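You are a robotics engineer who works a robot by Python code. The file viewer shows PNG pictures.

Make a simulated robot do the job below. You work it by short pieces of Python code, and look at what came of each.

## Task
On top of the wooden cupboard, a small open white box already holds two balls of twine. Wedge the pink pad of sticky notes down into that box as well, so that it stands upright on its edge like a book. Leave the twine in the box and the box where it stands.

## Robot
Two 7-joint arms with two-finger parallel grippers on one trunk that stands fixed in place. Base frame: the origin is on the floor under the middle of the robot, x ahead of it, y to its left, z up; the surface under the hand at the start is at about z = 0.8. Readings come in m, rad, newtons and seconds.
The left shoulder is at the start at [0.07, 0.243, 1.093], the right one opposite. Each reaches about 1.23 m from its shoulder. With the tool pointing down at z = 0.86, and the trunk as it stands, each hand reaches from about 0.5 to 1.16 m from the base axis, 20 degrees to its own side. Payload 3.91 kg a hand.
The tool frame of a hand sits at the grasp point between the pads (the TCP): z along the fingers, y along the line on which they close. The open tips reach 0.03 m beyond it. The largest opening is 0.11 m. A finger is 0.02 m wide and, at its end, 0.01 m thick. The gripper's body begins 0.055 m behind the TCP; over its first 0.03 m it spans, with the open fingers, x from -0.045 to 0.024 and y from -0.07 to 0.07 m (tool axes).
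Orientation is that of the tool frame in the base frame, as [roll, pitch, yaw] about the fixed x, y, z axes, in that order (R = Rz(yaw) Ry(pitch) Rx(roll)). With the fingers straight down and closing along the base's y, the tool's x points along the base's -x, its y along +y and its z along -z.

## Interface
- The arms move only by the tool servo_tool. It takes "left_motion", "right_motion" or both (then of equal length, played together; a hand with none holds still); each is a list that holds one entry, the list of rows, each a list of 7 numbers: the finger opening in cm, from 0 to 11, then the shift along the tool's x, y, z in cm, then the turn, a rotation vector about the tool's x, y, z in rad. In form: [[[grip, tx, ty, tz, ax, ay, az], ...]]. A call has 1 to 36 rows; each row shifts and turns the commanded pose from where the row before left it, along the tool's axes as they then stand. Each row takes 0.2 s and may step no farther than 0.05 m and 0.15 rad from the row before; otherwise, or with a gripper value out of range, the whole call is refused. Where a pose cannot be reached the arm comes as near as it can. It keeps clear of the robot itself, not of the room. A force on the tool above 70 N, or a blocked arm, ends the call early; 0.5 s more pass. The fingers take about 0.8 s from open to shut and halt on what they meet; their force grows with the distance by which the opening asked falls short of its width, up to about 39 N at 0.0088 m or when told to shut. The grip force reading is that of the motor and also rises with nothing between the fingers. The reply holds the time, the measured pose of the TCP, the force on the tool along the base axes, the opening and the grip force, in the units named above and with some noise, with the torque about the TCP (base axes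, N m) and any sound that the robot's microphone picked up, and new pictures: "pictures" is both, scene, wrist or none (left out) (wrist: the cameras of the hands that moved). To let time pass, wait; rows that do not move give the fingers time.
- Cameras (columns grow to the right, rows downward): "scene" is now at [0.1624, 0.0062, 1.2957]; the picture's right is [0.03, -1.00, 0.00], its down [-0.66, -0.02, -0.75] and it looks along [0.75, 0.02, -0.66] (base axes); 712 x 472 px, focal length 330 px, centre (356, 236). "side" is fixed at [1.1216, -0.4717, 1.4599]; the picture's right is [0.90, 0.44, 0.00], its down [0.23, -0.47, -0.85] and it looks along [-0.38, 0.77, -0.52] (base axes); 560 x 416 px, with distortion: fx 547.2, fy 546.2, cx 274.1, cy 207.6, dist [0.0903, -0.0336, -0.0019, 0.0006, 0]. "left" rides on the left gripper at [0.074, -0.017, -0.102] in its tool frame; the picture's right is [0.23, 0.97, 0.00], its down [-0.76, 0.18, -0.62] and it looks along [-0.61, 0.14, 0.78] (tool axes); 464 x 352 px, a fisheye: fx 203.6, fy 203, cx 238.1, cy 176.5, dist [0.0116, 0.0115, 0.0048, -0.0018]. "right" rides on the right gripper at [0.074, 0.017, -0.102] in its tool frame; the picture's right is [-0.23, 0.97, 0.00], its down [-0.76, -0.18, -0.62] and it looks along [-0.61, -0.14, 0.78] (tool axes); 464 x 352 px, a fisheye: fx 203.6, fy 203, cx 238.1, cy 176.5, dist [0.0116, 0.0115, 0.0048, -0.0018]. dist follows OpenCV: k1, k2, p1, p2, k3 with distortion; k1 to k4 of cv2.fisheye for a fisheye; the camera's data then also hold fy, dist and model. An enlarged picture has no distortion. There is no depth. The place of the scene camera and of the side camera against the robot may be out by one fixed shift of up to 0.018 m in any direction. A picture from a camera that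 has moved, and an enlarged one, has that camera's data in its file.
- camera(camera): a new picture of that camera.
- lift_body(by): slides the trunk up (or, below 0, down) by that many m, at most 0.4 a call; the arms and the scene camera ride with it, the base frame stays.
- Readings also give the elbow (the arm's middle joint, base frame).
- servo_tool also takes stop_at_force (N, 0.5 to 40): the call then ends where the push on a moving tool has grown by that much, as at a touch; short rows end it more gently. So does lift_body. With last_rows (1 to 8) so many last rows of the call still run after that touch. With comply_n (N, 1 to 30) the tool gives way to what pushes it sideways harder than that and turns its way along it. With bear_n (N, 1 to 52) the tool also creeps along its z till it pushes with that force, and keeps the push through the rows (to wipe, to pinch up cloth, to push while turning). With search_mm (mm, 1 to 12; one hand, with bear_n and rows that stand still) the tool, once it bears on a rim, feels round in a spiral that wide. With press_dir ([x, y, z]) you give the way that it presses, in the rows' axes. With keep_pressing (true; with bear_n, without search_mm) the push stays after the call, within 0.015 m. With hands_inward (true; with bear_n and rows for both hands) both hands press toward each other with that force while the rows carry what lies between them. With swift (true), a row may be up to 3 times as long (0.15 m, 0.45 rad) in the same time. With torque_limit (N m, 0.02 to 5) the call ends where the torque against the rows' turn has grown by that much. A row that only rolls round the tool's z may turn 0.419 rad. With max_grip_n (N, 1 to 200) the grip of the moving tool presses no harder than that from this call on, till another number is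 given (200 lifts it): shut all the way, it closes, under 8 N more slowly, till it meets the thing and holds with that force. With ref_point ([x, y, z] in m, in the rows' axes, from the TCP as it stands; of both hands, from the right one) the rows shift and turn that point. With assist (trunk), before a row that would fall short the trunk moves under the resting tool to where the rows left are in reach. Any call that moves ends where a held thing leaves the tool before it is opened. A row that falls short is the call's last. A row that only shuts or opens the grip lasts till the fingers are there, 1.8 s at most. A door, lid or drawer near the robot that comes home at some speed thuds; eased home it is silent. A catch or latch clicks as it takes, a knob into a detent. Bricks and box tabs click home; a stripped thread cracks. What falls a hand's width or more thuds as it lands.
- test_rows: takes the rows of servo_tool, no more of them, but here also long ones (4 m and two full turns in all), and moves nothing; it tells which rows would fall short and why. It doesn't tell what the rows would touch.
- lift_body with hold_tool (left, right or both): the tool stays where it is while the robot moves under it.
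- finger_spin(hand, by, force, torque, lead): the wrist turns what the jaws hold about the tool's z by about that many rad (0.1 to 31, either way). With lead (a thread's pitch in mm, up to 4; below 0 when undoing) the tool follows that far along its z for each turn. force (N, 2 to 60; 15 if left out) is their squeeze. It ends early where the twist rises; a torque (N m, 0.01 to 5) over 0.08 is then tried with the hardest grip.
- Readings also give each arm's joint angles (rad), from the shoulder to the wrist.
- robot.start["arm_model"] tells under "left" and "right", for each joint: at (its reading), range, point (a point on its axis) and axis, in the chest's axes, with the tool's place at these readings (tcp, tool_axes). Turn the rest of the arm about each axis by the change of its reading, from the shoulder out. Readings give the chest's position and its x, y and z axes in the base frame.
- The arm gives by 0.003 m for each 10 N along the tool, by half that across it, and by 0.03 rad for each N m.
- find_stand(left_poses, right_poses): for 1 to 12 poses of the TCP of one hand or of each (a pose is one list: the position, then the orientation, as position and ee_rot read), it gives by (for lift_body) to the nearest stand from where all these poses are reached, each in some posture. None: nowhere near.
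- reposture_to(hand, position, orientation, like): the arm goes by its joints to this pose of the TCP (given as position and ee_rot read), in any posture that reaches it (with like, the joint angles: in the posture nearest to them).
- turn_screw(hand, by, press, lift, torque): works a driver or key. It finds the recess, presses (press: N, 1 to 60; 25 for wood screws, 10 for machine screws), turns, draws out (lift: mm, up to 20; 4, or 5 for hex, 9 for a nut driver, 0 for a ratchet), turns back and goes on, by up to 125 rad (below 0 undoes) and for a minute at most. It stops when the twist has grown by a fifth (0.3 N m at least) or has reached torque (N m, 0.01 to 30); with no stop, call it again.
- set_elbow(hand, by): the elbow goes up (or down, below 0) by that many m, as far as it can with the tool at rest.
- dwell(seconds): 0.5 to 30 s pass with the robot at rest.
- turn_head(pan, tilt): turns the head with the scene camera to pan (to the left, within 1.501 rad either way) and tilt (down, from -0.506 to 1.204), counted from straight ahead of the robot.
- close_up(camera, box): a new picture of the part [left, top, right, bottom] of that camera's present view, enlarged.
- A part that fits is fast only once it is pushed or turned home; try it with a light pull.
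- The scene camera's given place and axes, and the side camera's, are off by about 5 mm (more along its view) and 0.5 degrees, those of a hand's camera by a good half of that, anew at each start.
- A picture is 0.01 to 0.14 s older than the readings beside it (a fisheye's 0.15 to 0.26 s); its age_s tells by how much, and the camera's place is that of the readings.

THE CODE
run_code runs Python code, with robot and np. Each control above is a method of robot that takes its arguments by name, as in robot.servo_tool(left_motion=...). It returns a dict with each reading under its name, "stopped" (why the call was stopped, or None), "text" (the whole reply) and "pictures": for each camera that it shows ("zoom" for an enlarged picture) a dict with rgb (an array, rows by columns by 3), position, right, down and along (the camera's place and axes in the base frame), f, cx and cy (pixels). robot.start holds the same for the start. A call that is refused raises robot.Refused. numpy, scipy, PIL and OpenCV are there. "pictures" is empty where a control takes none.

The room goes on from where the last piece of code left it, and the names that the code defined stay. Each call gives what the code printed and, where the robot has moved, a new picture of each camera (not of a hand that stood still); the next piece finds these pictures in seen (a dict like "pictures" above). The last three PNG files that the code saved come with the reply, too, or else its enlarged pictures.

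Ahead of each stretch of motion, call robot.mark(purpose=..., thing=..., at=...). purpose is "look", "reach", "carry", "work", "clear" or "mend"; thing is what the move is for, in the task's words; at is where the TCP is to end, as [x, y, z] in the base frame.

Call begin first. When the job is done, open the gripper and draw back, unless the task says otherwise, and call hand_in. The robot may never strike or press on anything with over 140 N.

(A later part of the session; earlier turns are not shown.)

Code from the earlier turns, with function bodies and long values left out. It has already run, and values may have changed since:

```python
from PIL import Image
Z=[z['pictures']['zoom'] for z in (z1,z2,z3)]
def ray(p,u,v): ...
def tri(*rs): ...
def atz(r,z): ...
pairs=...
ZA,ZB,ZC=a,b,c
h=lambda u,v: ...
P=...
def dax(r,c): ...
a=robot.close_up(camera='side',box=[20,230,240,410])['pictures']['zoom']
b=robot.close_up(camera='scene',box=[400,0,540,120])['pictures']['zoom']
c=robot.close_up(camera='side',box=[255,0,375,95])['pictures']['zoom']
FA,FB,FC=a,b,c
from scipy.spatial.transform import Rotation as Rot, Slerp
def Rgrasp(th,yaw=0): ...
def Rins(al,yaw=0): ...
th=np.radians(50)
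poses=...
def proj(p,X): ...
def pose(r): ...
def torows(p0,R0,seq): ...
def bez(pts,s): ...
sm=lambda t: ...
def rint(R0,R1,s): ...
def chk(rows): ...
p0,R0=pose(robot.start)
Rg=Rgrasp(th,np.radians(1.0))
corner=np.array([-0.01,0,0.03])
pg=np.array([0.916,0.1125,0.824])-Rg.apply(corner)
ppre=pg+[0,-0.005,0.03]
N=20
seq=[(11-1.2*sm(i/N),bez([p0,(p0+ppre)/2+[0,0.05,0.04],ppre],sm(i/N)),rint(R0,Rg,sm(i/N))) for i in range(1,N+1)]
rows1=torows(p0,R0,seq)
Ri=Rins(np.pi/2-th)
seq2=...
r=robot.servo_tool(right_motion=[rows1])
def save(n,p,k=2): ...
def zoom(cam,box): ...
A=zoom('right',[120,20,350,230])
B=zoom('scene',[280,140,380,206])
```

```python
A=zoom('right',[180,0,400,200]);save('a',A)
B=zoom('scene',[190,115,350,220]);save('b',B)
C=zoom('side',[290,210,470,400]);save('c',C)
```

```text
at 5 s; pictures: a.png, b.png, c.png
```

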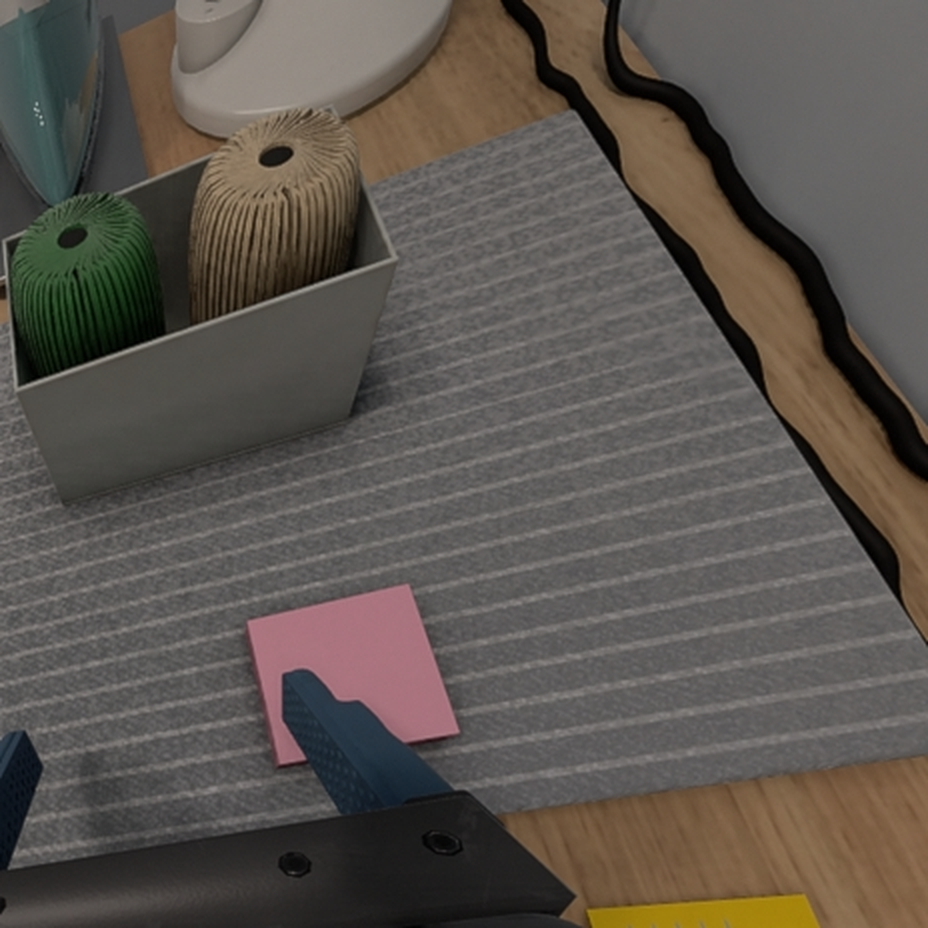

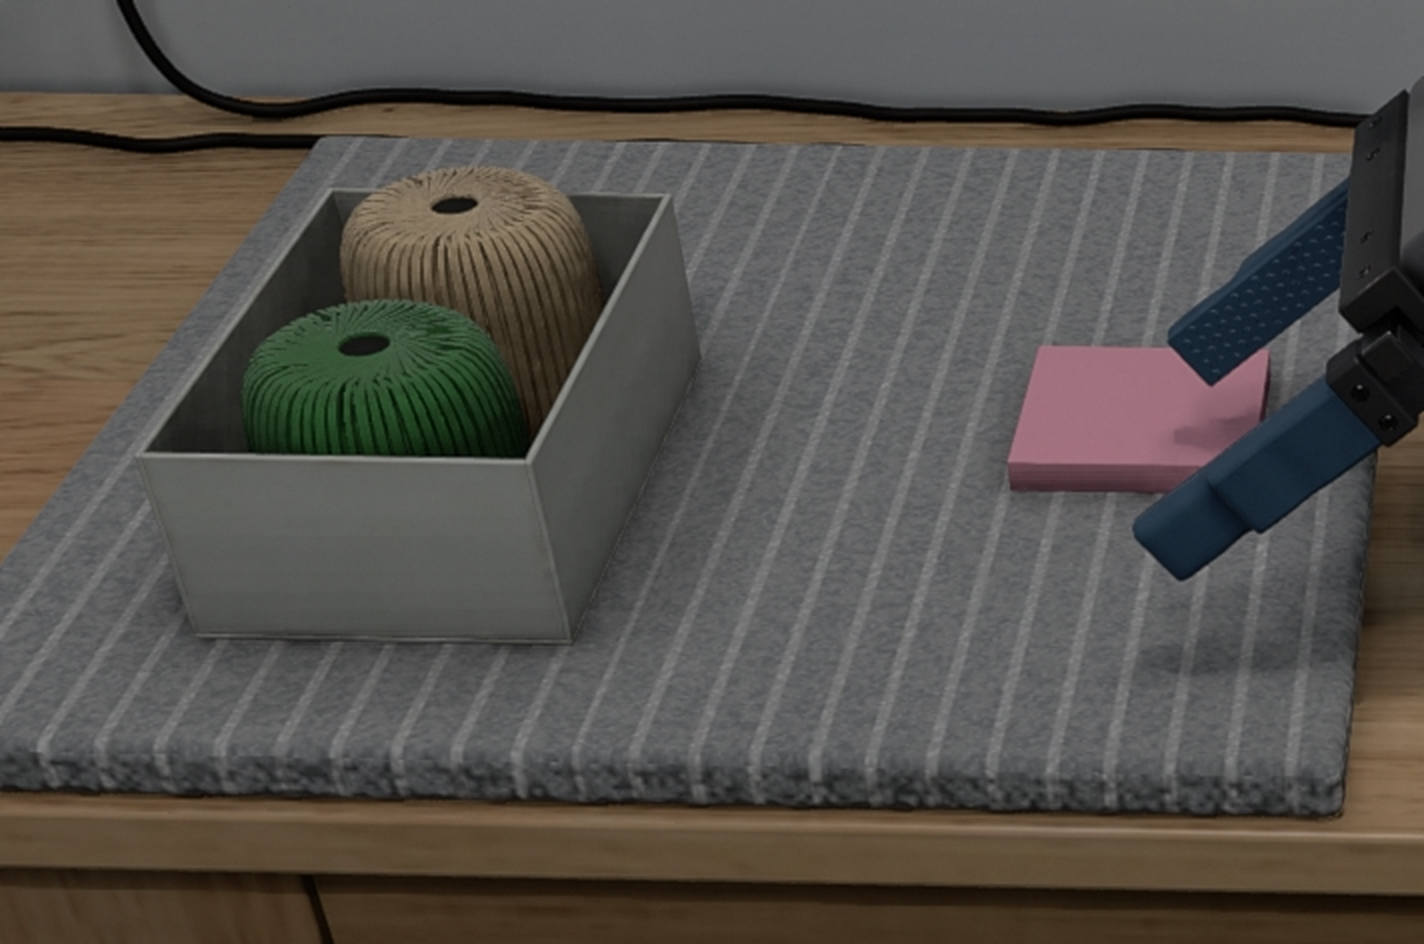

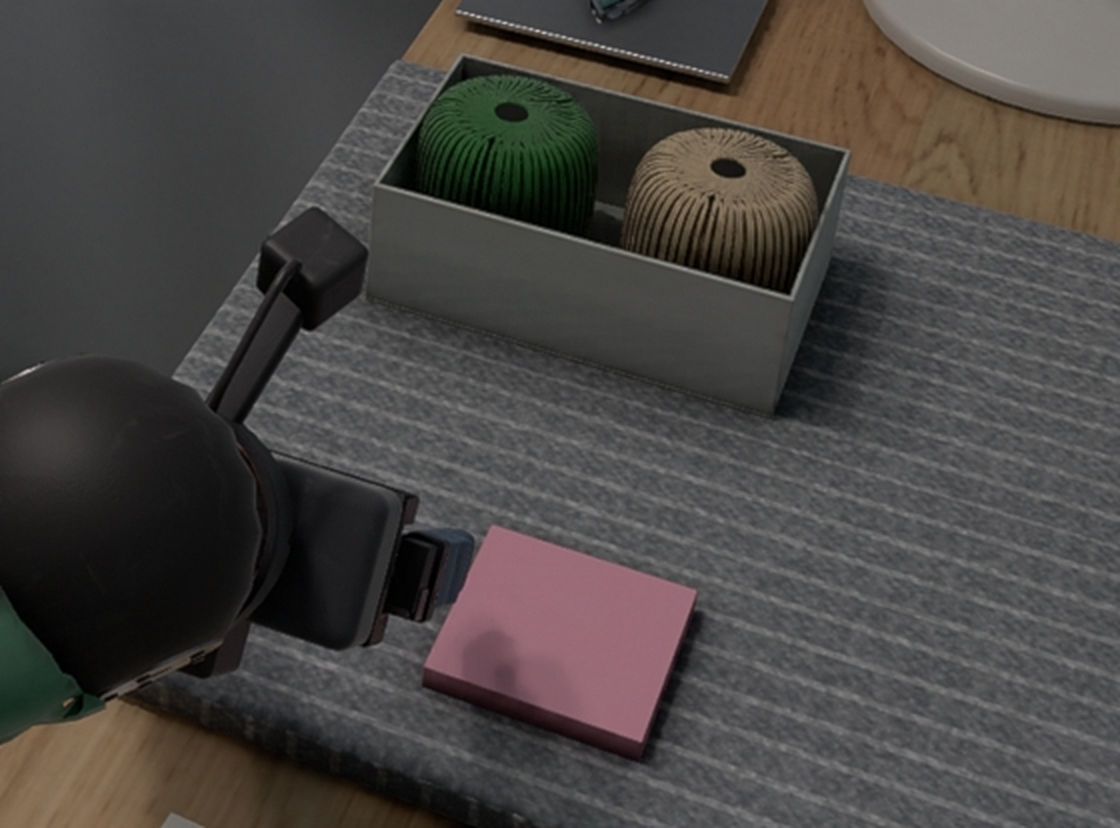

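```python
O={'pad NL':((248,620),(1008,463),(493,526)),'pad FL':((409,585),(1039,346),(698,591)),'pad FR':((460,733),(1270,351),(644,741)),'pad NR':((279,763),None,(423,668)),
'pad NL bot':(None,(1010,490),None),
'box NR':((16,389),(528,462),(375,184)),'box FR':((396,259),(669,195),(792,297)),'box NL':((4,240),(139,455),(463,56)),'box bNR':((63,502),(570,643),(367,299)),'box bFR':((350,418),(701,358),(774,412)),
'g':((72,237),(364,344),(511,112)),'t':((276,156),(454,205),(727,167))}
for k,v in O.items():
    rs=[ray(c,*h(*u)) if u else None for c,u in zip((A,B,C),v)]
    if rs[1] and rs[2]:
        X,e=tri(rs[1],rs[2]);print(k,X,round(e[0],4),'hand@-3mm',atz(rs[0],X[2]-0.003),'@-6',atz(rs[0],X[2]-0.006))
    elif rs[0]: print(k,atz(rs[2],0.8355),atz(rs[0],0.8325))
# pad by PnP-like scale: side lengths at z
for z in (0.828,0.830,0.832,0.834,0.836):
    Q=[atz(ray(A,*h(*O[k][0])),z) for k in ('pad NL','pad FL','pad FR','pad NR')]
    print(z,[round(np.linalg.norm(Q[i]-Q[i-1]),4) for i in range(4)],np.mean(Q,0),np.degrees(np.arctan2(*(Q[1]-Q[0]+Q[2]-Q[3])[[1,0]])),np.degrees(np.arctan2(*(Q[1]-Q[2]+Q[0]-Q[3])[[1,0]]))-90)
p,R=pose(r)
for sx in(1,-1):
  for sy in (1,-1):
    X=p+R.apply([0.01*sx,0.05*sy,0.03]);print(sx,sy,X,proj(A,X)*2+.5,proj(B,X)*2+.5)
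S=robot.start['pictures']['scene']
for n,uv in {'spray':(393,140),'stamp':(429,151),'stapler':(440,137)}.items(): print(n,atz(ray(S,*uv),0.815))
```

```text
pad NL [0.9653 0.1749 0.8348] 0.0006 hand@-3mm [0.9706 0.1696 0.8318] @-6 [0.9713 0.1716 0.8288]
pad FL [1.041  0.1759 0.8349] 0.0007 hand@-3mm [1.0454 0.169  0.8319] @-6 [1.0474 0.171  0.8289]
pad FR [1.0416 0.1002 0.8347] 0.0 hand@-3mm [1.0462 0.0943 0.8317] @-6 [1.0482 0.0949 0.8287]
pad NR [0.9654 0.0974 0.8355] [0.9703 0.0942 0.8325]
box NR [0.8733 0.289  0.8854] 0.0004 hand@-3mm [0.8793 0.2816 0.8824] @-6 [0.878  0.2872 0.8794]
box FR [1.0416 0.2898 0.8855] 0.0002 hand@-3mm [1.0453 0.2811 0.8825] @-6 [1.0481 0.2866 0.8795]
box NL [0.8741 0.3976 0.8847] 0.0006 hand@-3mm [0.8788 0.3905 0.8817] @-6 [0.8775 0.3987 0.8787]
box bNR [0.8735 0.2892 0.8261] 0.0006 hand@-3mm [0.8787 0.2847 0.8231] @-6 [0.8778 0.2885 0.8201]
box bFR [1.043 0.29  0.828] 0.0001 hand@-3mm [1.0483 0.2827 0.825 ] @-6 [1.0502 0.2865 0.822 ]
g [0.9122 0.3431 0.8995] 0.0006 hand@-3mm [0.9174 0.3335 0.8965] @-6 [0.917  0.3413 0.8935]
t [1.002  0.3438 0.8993] 0.0006 hand@-3mm [1.0063 0.3338 0.8963] @-6 [1.0084 0.3416 0.8933]
0.828 [np.float64(0.0769), np.float64(0.0765), np.float64(0.0765), np.float64(0.0773)] [1.0099 0.1335 0.828 ] -0.2443050495144307 0.2147862717493183
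0.83 [np.float64(0.0761), np.float64(0.0757), np.float64(0.0756), np.float64(0.0764)] [1.009  0.1326 0.83  ] -0.24430504951443277 0.21478627174940357
0.832 [np.float64(0.0752), np.float64(0.0748), np.float64(0.0747), np.float64(0.0756)] [1.0081 0.1317 0.832 ] -0.2443050495144234 0.21478627174941778
0.834 [np.float64(0.0743), np.float64(0.0739), np.float64(0.0738), np.float64(0.0747)] [1.0072 0.1309 0.834 ] -0.24430504951442983 0.21478627174938936
0.836 [np.float64(0.0734), np.float64(0.073), np.float64(0.073), np.float64(0.0738)] [1.0063 0.13   0.836 ] -0.244305049514426 0.21478627174937515
1 1 [0.9651 0.1208 0.871 ] [268.7735 672.3278] [1175.9219  361.5935]
1 -1 [0.8651 0.1193 0.8708] [ 21.0882 725.8514] [1142.5955  536.229 ]
-1 1 [0.9653 0.108  0.8556] [269.7403 718.9272] [1221.1719  407.8865]
-1 -1 [0.8653 0.1065 0.8554] [ 40.3835 764.4048] [1192.3791  584.5851]
spray [ 1.1808 -0.0866  0.815 ]
stamp [ 1.1079 -0.1941  0.815 ]
stapler [ 1.2085 -0.2442  0.815 ]
at 5 s; pictures: none, as the robot has not moved
```

```python
from scipy.optimize import least_squares
obs=[]  # (camname, pic, uv, point name or fn)
for k,v in O.items():
    if k=='pad NL bot': continue
    for cn,c,u in zip(('right','scene','side'),(A,B,C),v):
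        if u: obs.append((cn,c,h(*u),k))
nm={'box near-left':'box NL','box near-right':'box NR','box far-right':'box FR','box far-left':'box FL','box bot near-right':'box bNR','box bot far-right':'box bFR','green hole':'g','tan hole':'t'}
for k,(a,i,b) in pairs.items():
    obs.append(('scene',Z[0],a,nm.get(k,k)));obs.append(('side',Z[i],b,nm.get(k,k)))
for k,(a,b) in P.items():
    obs.append(('right',ZA,h(*a),nm.get(k,k)));obs.append(('left',ZB,h(*b),nm.get(k,k)))
obs+= [('right',ZA,h(624,898),'box FR'),('right',ZA,h(779,847),'t')]
ps,Rs=pose(robot.start);p1,R1=pose(r)
for cn,c,pp,RR,gap,L in [('right',A,p1,R1,0.0999,[((1,1),(283,675)),((-1,1),(283,722)),((1,-1),(23,732)),((-1,-1),(43,770))]),
   ('scene',B,p1,R1,0.0999,[((1,1),(1168,342)),((-1,1),(1211,386))]),
   ('side',FA,ps,Rs,0.1098,[((1,1),(701,378)),((-1,1),(768,402)),((-1,-1),(445,748))]),
   ('scene',FB,ps,Rs,0.1098,[((1,1),(390,871)),((1,-1),(842,878)),((-1,-1),(821,850))])]:
    for s,u in L: obs.append((cn,c,h(*u),(pp,RR,gap,s)))
cams=['right','left','scene','side']
def corr(c,e):
    M=np.c_[c['right'],c['down'],c['along']];M2=M@Rot.from_rotvec(e[3:]).as_matrix()
    d=dict(c);d['position']=c['position']+M@e[:3];d['right'],d['down'],d['along']=M2.T;return d
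def BA():
    names=sorted({o[3] for o in obs if isinstance(o[3],str)})
    X0=[tri(*[ray(o[1],*o[2]) for o in obs if isinstance(o[3],str) and o[3]==n])[0] for n in names]
    def res(x):
        E=x[:24].reshape(4,6);sh=x[24:27];dl,dg=x[27:29];X=x[29:].reshape(-1,3);out=[]
        for cn,c,u,k in obs:
            d=corr(c,E[cams.index(cn)])
            if cn in('scene','side'): d['position']=d['position']+sh
            if isinstance(k,str): Y=X[names.index(k)]
            else: Y=k[0]+k[1].apply([0.01*k[3][0],(k[2]/2+dg)*k[3][1],0.03+dl])
            o,dd=ray(d,*u);out+=list(np.cross(Y-o,dd)/0.0006)
        for i in range(4):
            s=0.6 if i<2 else 1
            out+=list(E[i,:3]/(0.003*s))+list(E[i,3:]/(0.005*s))
        return np.r_[out,sh/0.008,dl/0.002,dg/0.002]
    s=least_squares(res,np.r_[np.zeros(29),np.ravel(X0)],loss='soft_l1',x_scale=0.001)
    return s,dict(zip(names,s.x[29:].reshape(-1,3)))
s,PT=BA();print(s.cost,len(s.fun));print(s.x[:24].reshape(4,6),s.x[24:29])
for k,v in PT.items():print(k,v)
def fix(cn,c):
    d=corr(c,s.x[:24].reshape(4,6)[cams.index(cn)])
    if cn in('scene','side'): d['position']=d['position']+s.x[24:27]
    return d
```

```text
36.940894107462505 281
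[[-0.0029 -0.0017  0.0016 -0.009  -0.0022  0.0068]
 [ 0.0011  0.0001 -0.0004  0.0003  0.0017 -0.0017]
 [-0.0017 -0.0013  0.0015 -0.0009  0.0095 -0.0012]
 [-0.0019  0.001  -0.0001 -0.0008 -0.0011  0.0076]] [ 0.0043  0.0022 -0.0069 -0.0031  0.0009]
box FL [1.0444 0.391  0.8778]
box FR [1.0436 0.2836 0.8786]
box NL [0.8773 0.3913 0.8782]
box NR [0.8768 0.2838 0.8791]
box bFR [1.0449 0.2834 0.8214]
box bNR [0.8765 0.2835 0.821 ]
g [0.9153 0.3377 0.8925]
pad FL [1.0425 0.1699 0.8292]
pad FR [1.043  0.0948 0.8295]
pad NL [0.9674 0.1699 0.8294]
pad NR [0.967  0.0951 0.8284]
pad bot near-right [0.8828 0.1005 0.8208]
pad far-left [0.9575 0.1757 0.8295]
pad far-right [0.9571 0.1005 0.8301]
pad near-left [0.8824 0.1753 0.8298]
pad near-right [0.8822 0.0996 0.8299]
t [1.005  0.3376 0.8923]
at 5 s; pictures: none, as the robot has not moved
```

```python
Rg=Rgrasp(th,np.radians(0.0))
pg=np.array([1.005,0.108,0.819])-Rg.apply(corner)
p0,R0=pose(r)
pe=pg+[0,0,0.008]
N=9
seq=[(10.0,bez([p0,[pe[0],pe[1],p0[2]],[pe[0],pe[1],p0[2]],pe],sm(i/N)*0.5+0.5*(i/N)**1.5),rint(R0,Rg,sm(i/N))) for i in range(1,N+1)]
for g,p,R in seq: print(p+R.apply(corner))
rows=torows(p0,R0,seq);chk(rows)
t=robot.test_rows(right_motion=[rows])['text'];print(t)
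if 'every row' in t:
    robot.mark(purpose='reach',thing='pink pad of sticky notes',at=[float(v) for v in pg])
    r=robot.servo_tool(right_motion=[rows]);print(r['text'])
    A2=zoom('right',[130,40,370,240]);save('a',A2)
    B2=zoom('scene',[285,125,385,191]);save('b',B2)
```

```text
[0.9246 0.1073 0.8555]
[0.9429 0.1075 0.8555]
[0.9633 0.1077 0.8552]
[0.9811 0.1078 0.8542]
[0.9936 0.1079 0.852 ]
[1.0009 0.108  0.8479]
[1.004 0.108 0.842]
[1.0049 0.108  0.8346]
[1.005 0.108 0.827]
max step 2.0416456094194864 0.0024391353236851783
every row is in reach
time_s: 7.3
left_position: [0.6761, 0.6058, 1.0991]
left_ee_rot: [3.142, -0.003, 3.141]
left_wrist_force: [-0.7, 0.5, -0.2]
left_wrist_torque: [0.04, 0.03, -0.02]
left_finger_gap: 0.1098
left_grasp_force: 0.1
left_joint angles: [1.363, 1.306, -0.92, 1.754, 1.593, -2.016, 0.433]
left_elbow: [0.2397, 0.7567, 1.078]
right_position: [1.0045, 0.0903, 0.8533]
right_ee_rot: [-3.136, -0.869, 1.576]
right_wrist_force: [0.5, 0.2, -0.1]
right_wrist_torque: [0.01, 0.04, -0.03]
right_finger_gap: 0.0999
right_grasp_force: 0.1
right_joint angles: [1.278, 0.244, -1.182, 0.991, 1.881, -1.15, 2.101]
right_elbow: [0.5858, -0.3401, 0.9517]
right joints allow a turn about the tool's z of: [0.873, -5.061]
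trunk travel left (down, up): [-0.538, 0.402]
chest position: [0.0114, 0.0049, 1.0922]
chest axes: [[0.9999, 0.0, -0.0102], [0.0, 1.0, -0.004], [0.0102, 0.004, 0.9999]]
head pan, tilt: [0.03, 0.717]
at 7 s; pictures: scene, right, side, a.png, b.png
```

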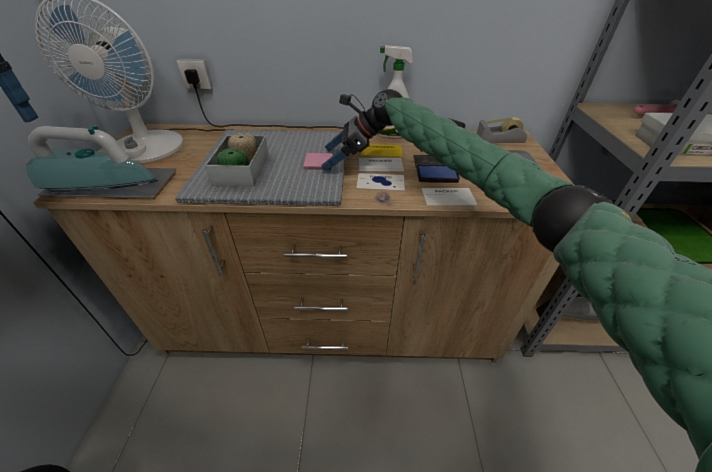

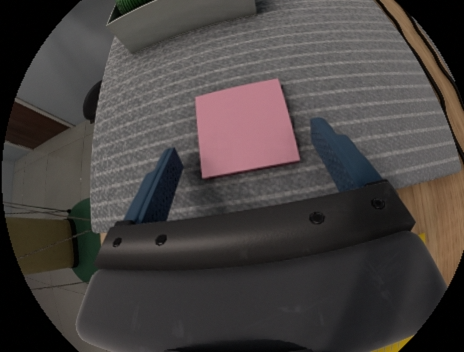

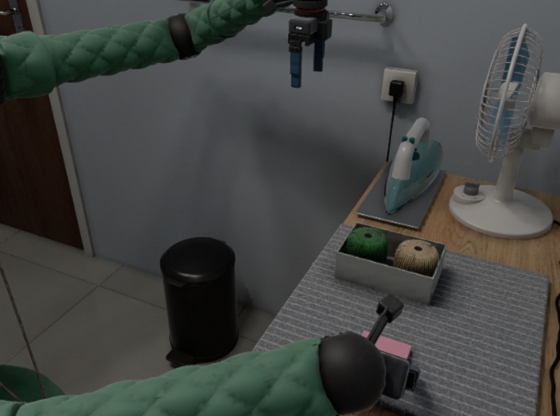

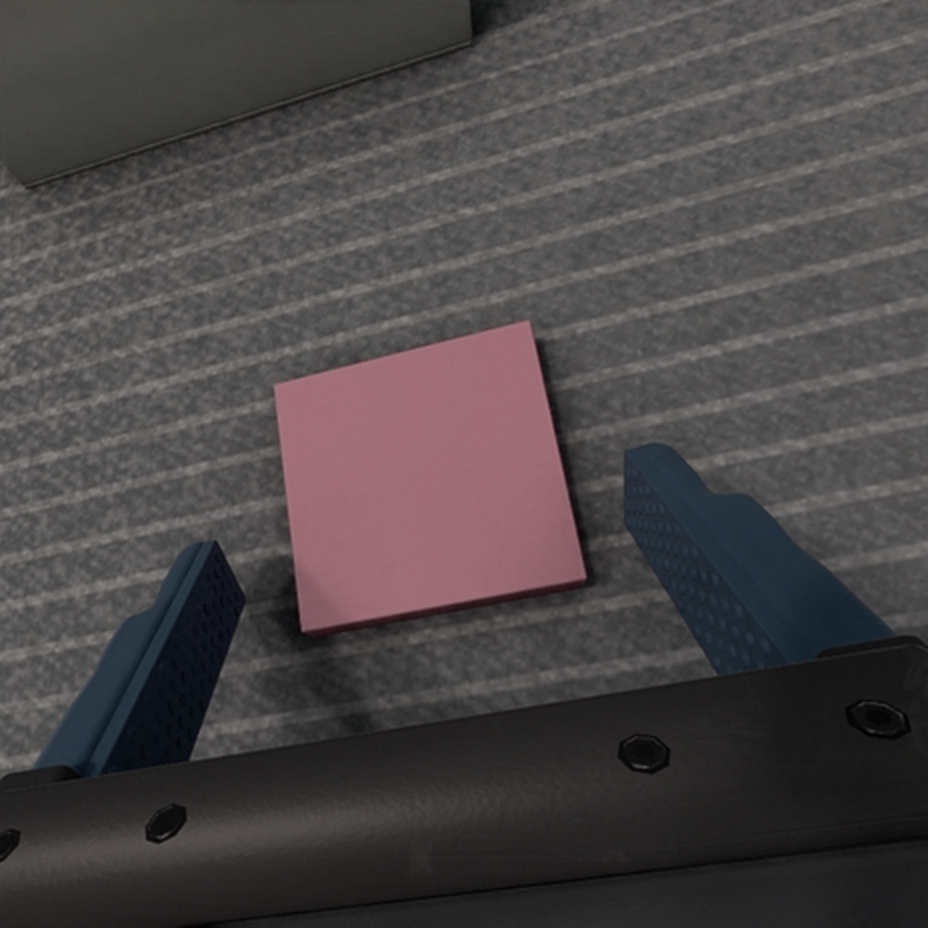

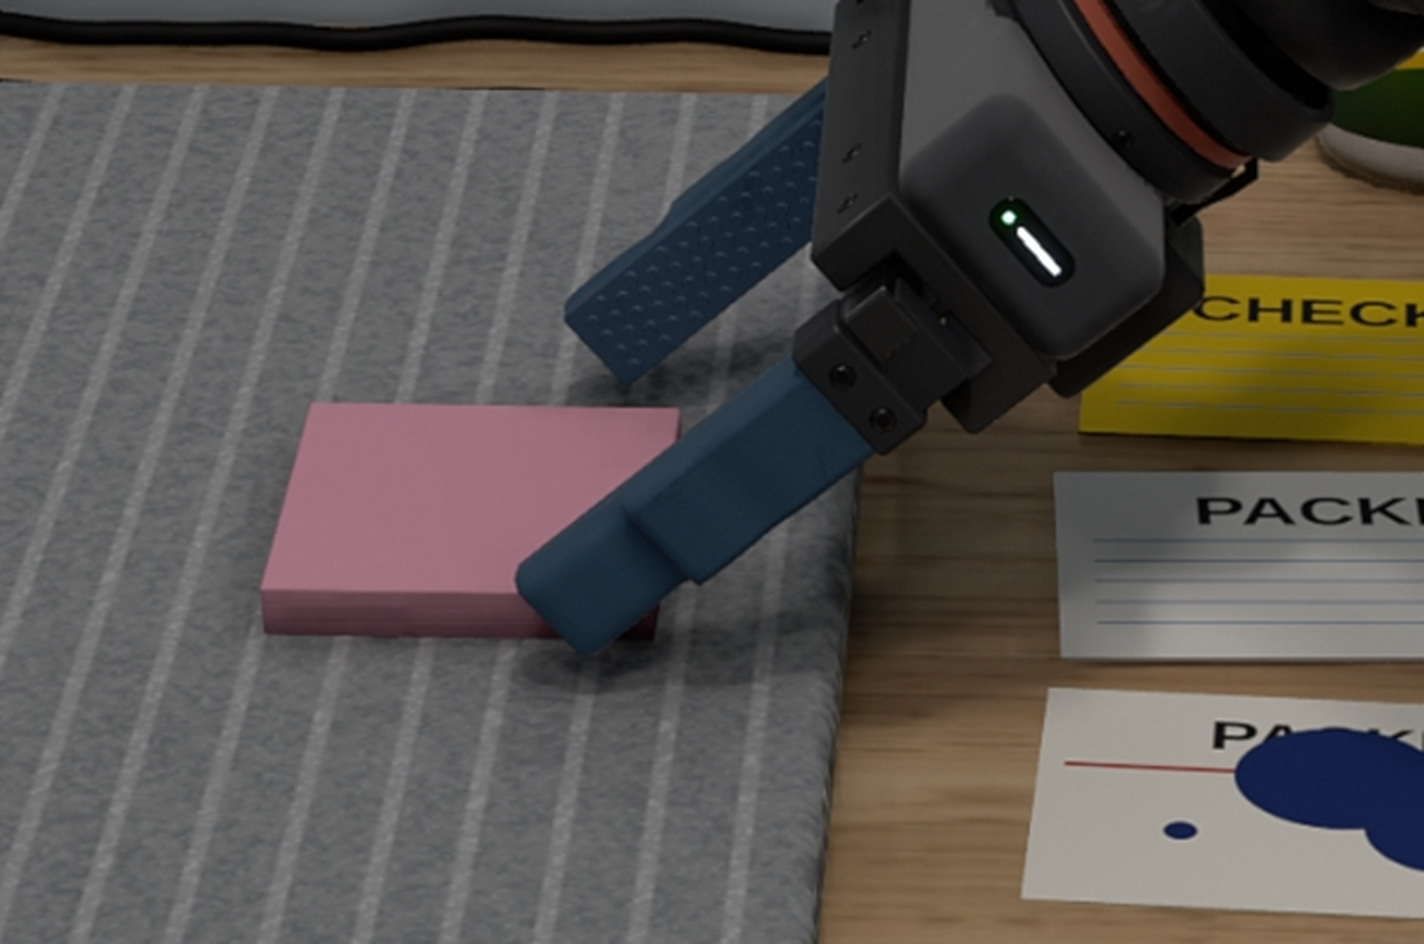

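```python
for k,u in {'pad NL':(274,385),'pad FL':(529,321),'pad FR':(587,579),'pad NR':(303,630),'box bNR':(27,188),'box bFR':(472,45)}.items(): obs.append(('right',A2,h(*u),k))
for k,u in {'pad NL':(261,589),'pad FL':(310,403),'pad FR':(680,409)}.items(): obs.append(('scene',B2,h(*u),k))
p2,R2=pose(r)
for s_,u in [((1,1),(626,451)),((-1,1),(625,523)),((1,-1),(215,541)),((-1,-1),(246,599))]: obs.append(('right',A2,h(*u),(p2,R2,0.0999,s_)))
for s_,u in [((1,1),(565,319)),((-1,1),(627,386))]: obs.append(('scene',B2,h(*u),(p2,R2,0.0999,s_)))
s,PT=BA();print(s.cost,s.x[24:29])
for k,v in PT.items():print(k,v)
pc=np.mean([PT[k] for k in('pad NL','pad FL','pad FR','pad NR')],0);print(pc)
d=PT['pad NL']+PT['pad FL']-PT['pad FR']-PT['pad NR'];print(np.degrees(np.arctan2(-d[0],d[1])))
if abs(pc[0]-1.005)<0.003 and abs(pc[2]-0.829)<0.003:
    p0,R0=pose(r)
    pe=np.array([pc[0],p0[1],p0[2]-0.011])
    N=6
    seq=[(10-1.2*min(1,i/3),p0+(pe-p0)*np.array([min(1,i/3),0,[0.3,0.55,0.7,0.8,0.9,1][i-1]]),rint(R0,Rg,min(1,i/3))) for i in range(1,N+1)]
    r=robot.servo_tool(right_motion=[torows(p0,R0,seq)],stop_at_force=2.5);print(r['text'])
    B3=zoom('scene',[285,125,385,191]);save('b',B3)
```

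```text
76.88614856687293 [ 0.004   0.0017 -0.0082 -0.0007  0.0012]
box FL [1.0446 0.3921 0.8773]
box FR [1.044  0.2848 0.8777]
box NL [0.8768 0.3926 0.8776]
box NR [0.8764 0.2851 0.8781]
box bFR [1.0454 0.2846 0.8203]
box bNR [0.8763 0.285  0.8195]
g [0.915  0.3389 0.8918]
pad FL [1.0433 0.1712 0.8278]
pad FR [1.0439 0.0958 0.8278]
pad NL [0.9679 0.1711 0.8277]
pad NR [0.9677 0.0964 0.8257]
pad bot near-right [0.8829 0.1017 0.8188]
pad far-left [0.9578 0.1769 0.828 ]
pad far-right [0.9576 0.1016 0.8283]
pad near-left [0.8825 0.1765 0.8282]
pad near-right [0.8824 0.1007 0.8281]
t [1.0051 0.3388 0.8916]
[1.0057 0.1336 0.8273]
0.16772312933673053
time_s: 9.3
left_position: [0.6761, 0.6058, 1.099]
left_ee_rot: [3.142, -0.003, 3.141]
left_wrist_force: [-0.9, 0.2, 0.6]
left_wrist_torque: [0.01, -0.01, -0.01]
left_finger_gap: 0.1098
left_grasp_force: 0.1
left_joint angles: [1.363, 1.306, -0.92, 1.754, 1.593, -2.016, 0.433]
left_elbow: [0.2397, 0.7567, 1.078]
right_position: [1.0051, 0.0903, 0.8457]
right_ee_rot: [-3.141, -0.875, 1.566]
right_wrist_force: [-0.2, 0.4, 0.4]
right_wrist_torque: [0.01, 0.03, -0.04]
right_finger_gap: 0.0879
right_grasp_force: 0.1
right_joint angles: [1.265, 0.246, -1.178, 0.993, 1.873, -1.131, 2.105]
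right_elbow: [0.5823, -0.3424, 0.9477]
right joints allow a turn about the tool's z of: [0.873, -5.061]
trunk travel left (down, up): [-0.538, 0.402]
chest position: [0.0113, 0.0049, 1.0921]
chest axes: [[0.9999, 0.0, -0.01], [0.0, 1.0, -0.004], [0.01, 0.004, 0.9999]]
head pan, tilt: [0.03, 0.717]
stopped in row 6 (right hand): the force on the tool changed by as much as was asked; the commanded pose now lies on the row's line, as far along as the tool got
at 9 s; pictures: scene, right, side, b.png
```

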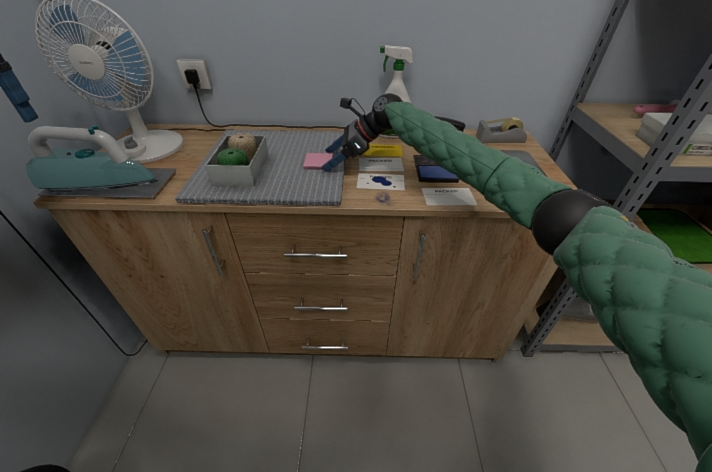

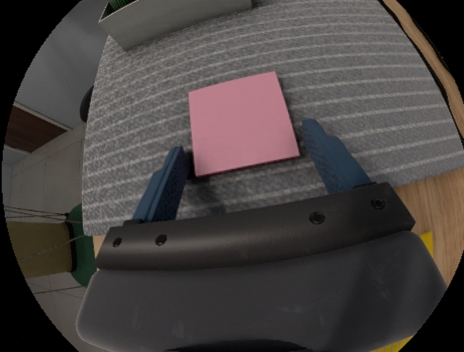

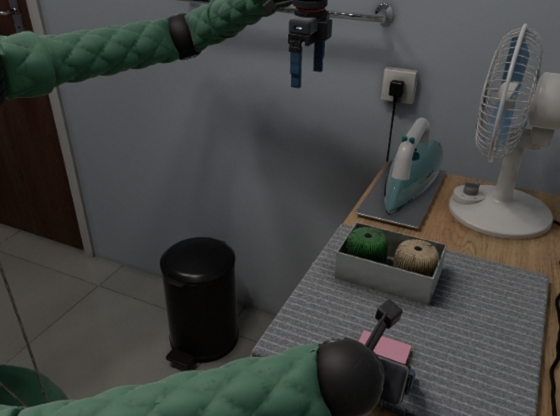

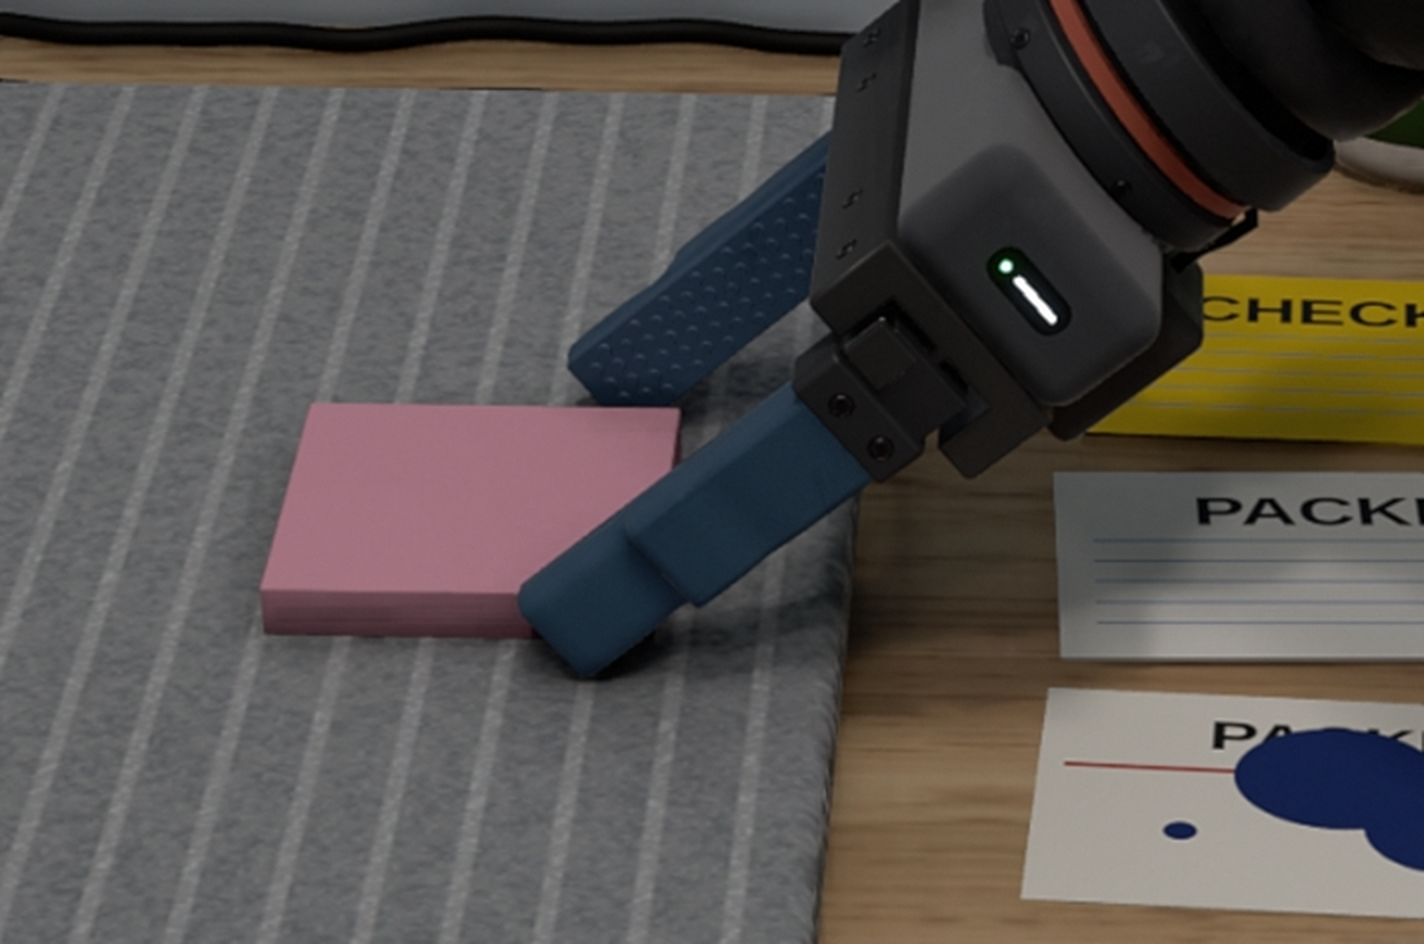

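```python
r=robot.servo_tool(right_motion=[[[0,0,0,0,0,0,0]]],max_grip_n=25);print(r['text'])
A4=zoom('right',[130,40,370,240]);save('a',A4)
B4=zoom('scene',[285,125,385,191]);save('b',B4)
rg=r
```

```text
time_s: 10.2
left_position: [0.676, 0.6059, 1.0991]
left_ee_rot: [3.142, -0.003, 3.141]
left_wrist_force: [0.2, -0.2, 0.5]
left_mean force: [-0.22, -0.04, 0.04]
left_wrist_torque: [-0.02, 0.0, 0.03]
left_finger_gap: 0.1098
left_grasp_force: 0.0
left_joint angles: [1.363, 1.306, -0.92, 1.754, 1.593, -2.016, 0.433]
left_elbow: [0.2397, 0.7567, 1.078]
right_position: [1.0061, 0.0925, 0.8447]
right_ee_rot: [3.141, -0.873, 1.571]
right_wrist_force: [0.1, -1.0, 0.6]
right_mean force: [0.01, 0.02, 0.06]
right_wrist_torque: [-0.03, 0.05, 0.02]
right_finger_gap: 0.0752
right_grasp_force: 22.2
right_joint angles: [1.267, 0.244, -1.178, 0.99, 1.871, -1.133, 2.103]
right_elbow: [0.5829, -0.3406, 0.9453]
right joints allow a turn about the tool's z of: [0.873, -5.061]
trunk travel left (down, up): [-0.538, 0.402]
chest position: [0.0113, 0.0049, 1.0921]
chest axes: [[0.9999, 0.0, -0.0101], [0.0, 1.0, -0.004], [0.0101, 0.004, 0.9999]]
head pan, tilt: [0.03, 0.717]
at 10 s; pictures: scene, right, side, a.png, b.png
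```

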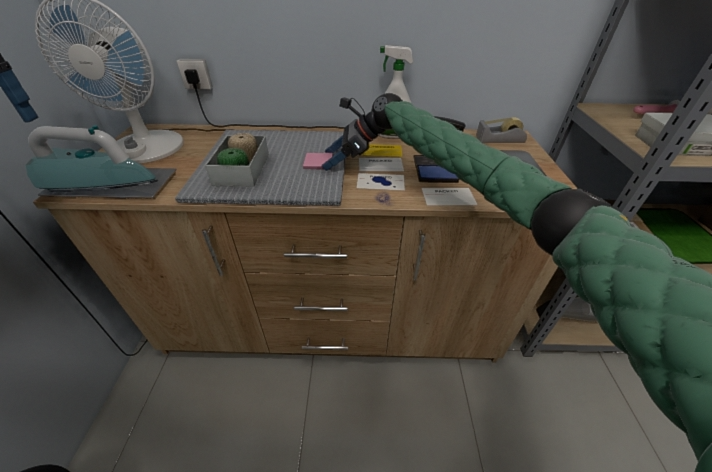

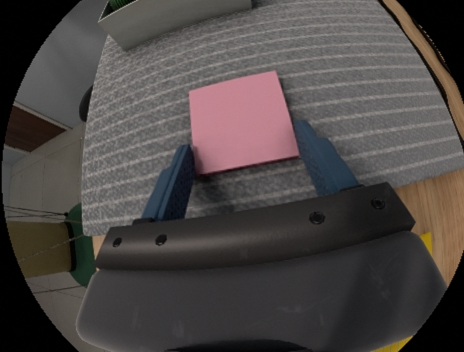

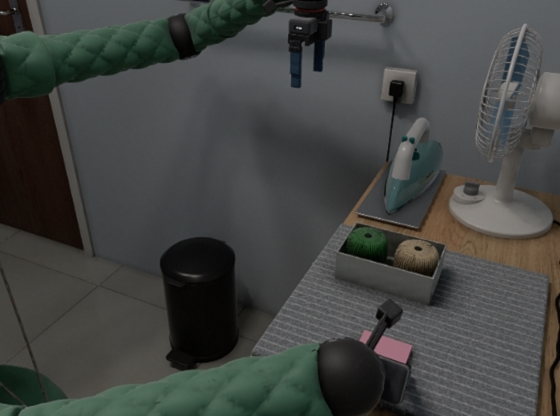

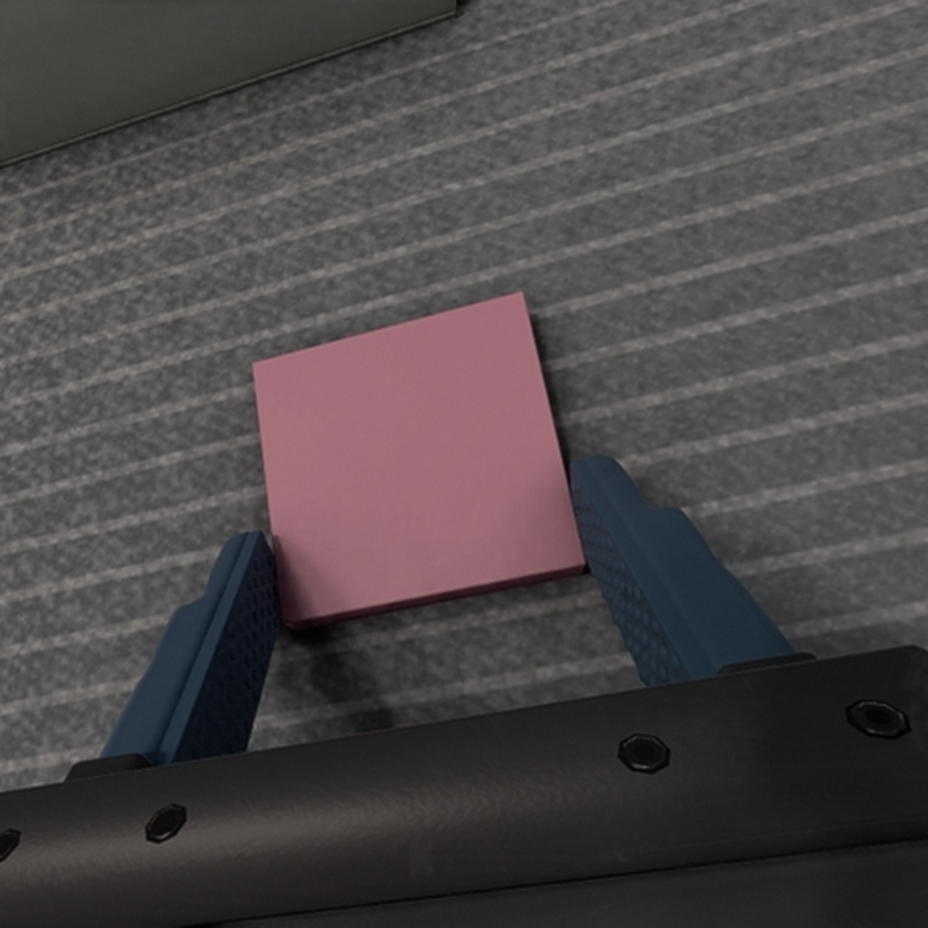

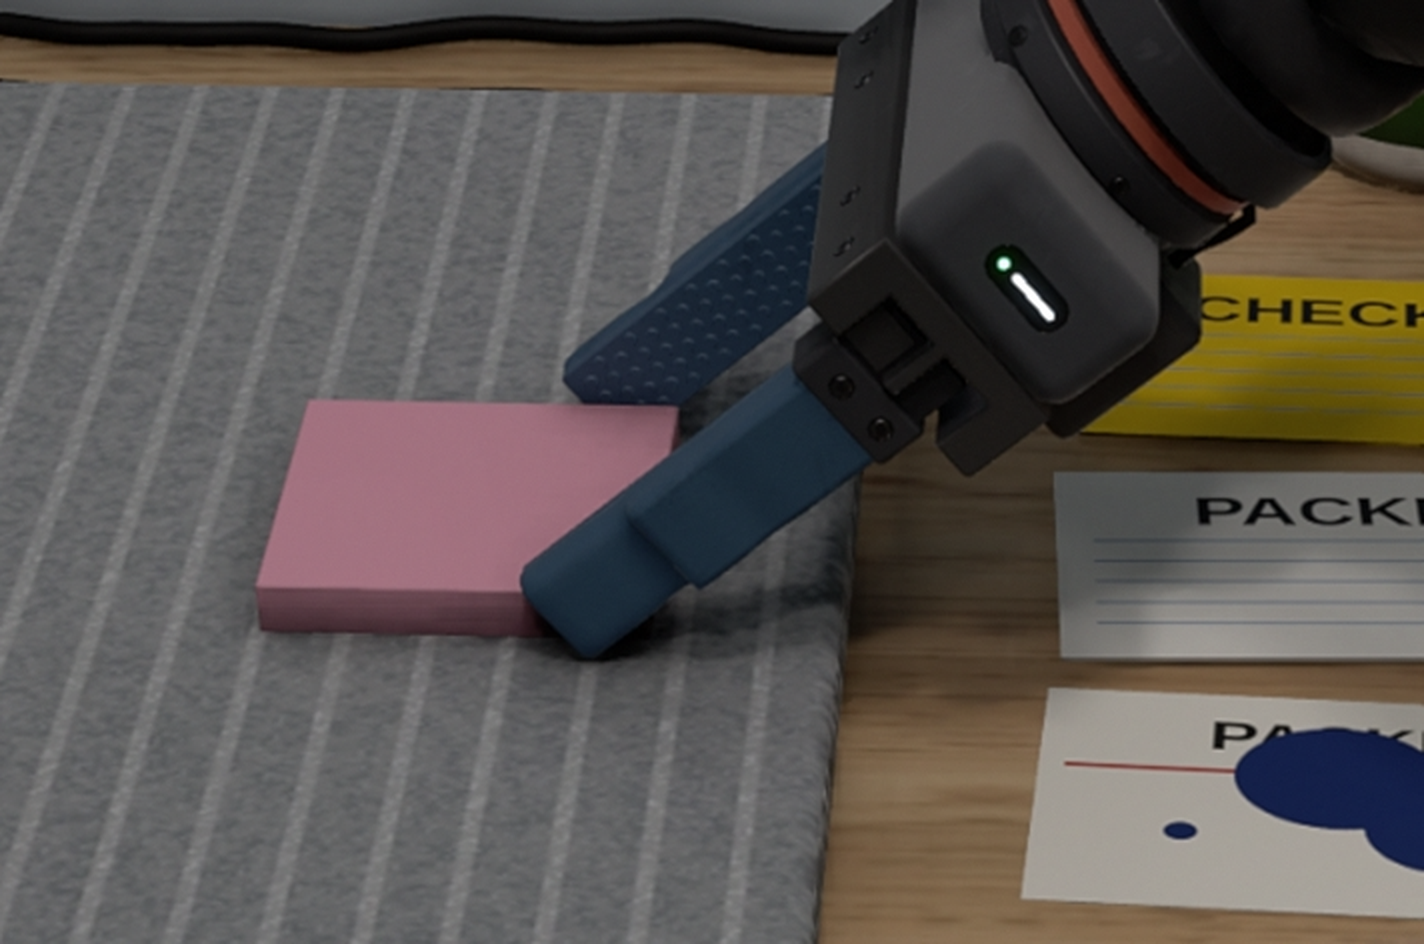

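```python
p0=np.array([1.0057,0.0915,0.845]);R0=Rg
padT=R0.inv().apply(np.array([[1.0057+a*0.038,0.134+b*0.038,0.823+c*0.005] for a in(-1,1) for b in(-1,1) for c in(-1,1)])-p0)
botT=R0.inv().apply(np.array([1.0057,0.172,0.823])-p0)
Ri=Rins(np.pi/2-th)
gap=np.array([0.9601,0.3388])
pa=np.r_[gap,0.905]-Ri.apply(botT);pf=np.r_[gap,0.821]-Ri.apply(botT);print(pa,pf)
N=24
ctrl=[p0,p0+[0,0,0.16],pa+[0.02,-0.12,0.03],pa]
seq=[(0,bez(ctrl,sm(i/N)),rint(R0,Ri,0.5*sm((i-2)/(N-2))+0.5*np.clip((i-3)/(N-4),0,1))) for i in range(1,N+1)]
keys=np.r_[padT,[[0.095,0.017,-0.105],[0.024,0.07,-0.055],[0.024,-0.07,-0.055],[-0.045,0.07,-0.055],[-0.045,-0.07,-0.055]]]
lo=np.array([0.876,0.285,0.8]);hi=np.array([1.045,0.393,0.892])
for g,p,R in seq:
    W=p+R.apply(keys);dd=np.linalg.norm(np.maximum(0,np.maximum(lo-W,W-hi)),axis=1)
    print(p,round(W[:,2].min(),3),round(dd.min(),3),p+R.apply([0,0,-0.19]))
rows=torows(p0,R0,seq);chk(rows)
print(robot.test_rows(right_motion=[torows(p0,R0,seq+[(0,pf,Ri)])])['text'])
```

```text
[0.9381 0.3388 0.9855] [0.9381 0.3388 0.9015]
[1.0057 0.0915 0.8474] 0.82 0.113 [ 1.0057 -0.054   0.9695]
[1.0056 0.0916 0.8543] 0.827 0.113 [ 1.0056 -0.0539  0.9764]
[1.0054 0.0922 0.8648] 0.837 0.112 [ 1.0055 -0.0529  0.9875]
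[1.0049 0.0935 0.8781] 0.846 0.11 [ 1.0057 -0.0464  1.0066]
[1.004  0.0961 0.8933] 0.856 0.107 [ 1.005  -0.0377  1.0283]
[1.0025 0.1003 0.9095] 0.866 0.102 [ 1.0031 -0.0262  1.0512]
[1.0003 0.1065 0.9257] 0.876 0.096 [ 0.9996 -0.0117  1.0744]
[0.9974 0.1148 0.9412] 0.885 0.09 [0.9943 0.0058 1.0968]
[0.9938 0.1255 0.9554] 0.892 0.083 [0.9872 0.0264 1.1174]
[0.9895 0.1384 0.9679] 0.899 0.075 [0.9781 0.0498 1.1356]
[0.9847 0.1534 0.9783] 0.903 0.066 [0.9672 0.0756 1.1508]
[0.9794 0.1701 0.9865] 0.906 0.058 [0.9548 0.1032 1.1626]
[0.9739 0.1883 0.9925] 0.908 0.049 [0.941  0.132  1.1709]
[0.9684 0.2074 0.9964] 0.909 0.043 [0.9264 0.1612 1.1758]
[0.963  0.227  0.9984] 0.908 0.04 [0.9112 0.1901 1.1774]
[0.9579 0.2463 0.9988] 0.907 0.037 [0.896  0.2179 1.1761]
[0.9533 0.265  0.9979] 0.906 0.034 [0.8812 0.2439 1.1725]
[0.9492 0.2825 0.9962] 0.905 0.024 [0.8672 0.2676 1.1669]
[0.9458 0.2983 0.9939] 0.904 0.016 [0.8542 0.2884 1.1601]
[0.943  0.3121 0.9915] 0.903 0.012 [0.8425 0.306  1.1526]
[0.9408 0.3233 0.9891] 0.903 0.011 [0.8323 0.3201 1.1451]
[0.9393 0.3317 0.9872] 0.904 0.012 [0.8237 0.3304 1.138 ]
[0.9384 0.337  0.986 ] 0.905 0.013 [0.8168 0.3369 1.1319]
[0.9381 0.3388 0.9855] 0.905 0.013 [0.816  0.3388 1.131 ]
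max step 2.034568046482131 0.12356301684104133
every row is in reach
at 10 s; pictures: scene, side
```

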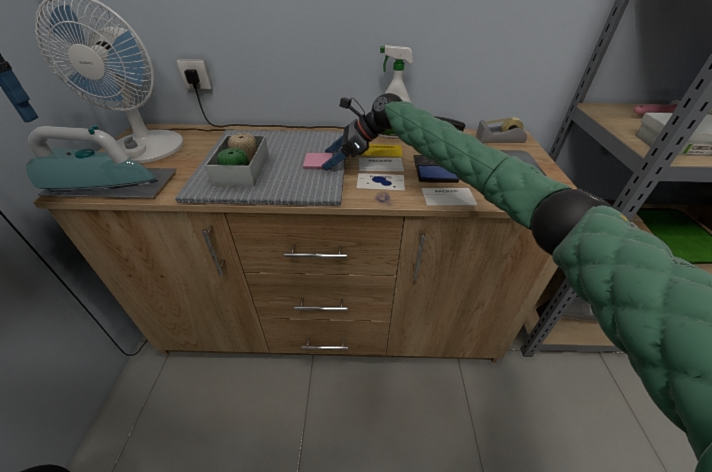

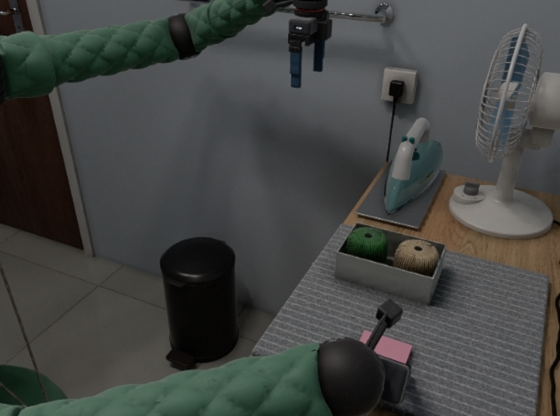

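```python
ctrl=[p0,p0+[0,0,0.16],pa+[0.015,-0.10,0.05],pa]
seq=[(0,bez(ctrl,sm(i/N)),rint(R0,Ri,0.5*sm((i-2)/(N-2))+0.5*np.clip((i-3)/(N-4),0,1))) for i in range(1,N+1)]
rows=torows(p0,R0,seq);chk(rows)
robot.mark(purpose='carry',thing='pink pad of sticky notes',at=[float(v) for v in pa])
r=robot.servo_tool(right_motion=[rows]);print(r['text'])
A5=zoom('right',[130,40,370,240]);save('a',A5)
B5=zoom('scene',[170,85,310,195]);save('b',B5)
C5=zoom('side',[310,150,480,305]);save('c',C5)
```

```text
max step 2.0952099340218426 0.12356301684104133
time_s: 15.5
left_position: [0.6758, 0.606, 1.0991]
left_ee_rot: [3.142, -0.003, -3.141]
left_wrist_force: [0.0, -0.2, -0.5]
left_wrist_torque: [-0.02, 0.04, -0.03]
left_finger_gap: 0.1098
left_grasp_force: 0.1
left_joint angles: [1.365, 1.302, -0.92, 1.758, 1.592, -2.019, 0.438]
left_elbow: [0.2422, 0.756, 1.081]
right_position: [0.9397, 0.3406, 0.9844]
right_ee_rot: [-3.14, 0.702, 3.139]
right_wrist_force: [0.7, 1.0, 0.6]
right_wrist_torque: [0.02, 0.01, 0.08]
right_finger_gap: 0.0752
right_grasp_force: 22.6
right_joint angles: [1.745, -0.162, -1.749, 1.063, 1.127, -1.255, 1.351]
right_elbow: [0.5922, -0.1166, 1.1802]
right joints allow a turn about the tool's z of: [1.745, -4.363]
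trunk travel left (down, up): [-0.538, 0.402]
chest position: [0.01, 0.0082, 1.0928]
chest axes: [[1.0, 0.0, -0.0095], [0.0, 1.0, -0.0065], [0.0095, 0.0065, 0.9999]]
head pan, tilt: [0.03, 0.717]
at 15 s; pictures: scene, right, side, a.png, b.png, c.png
```

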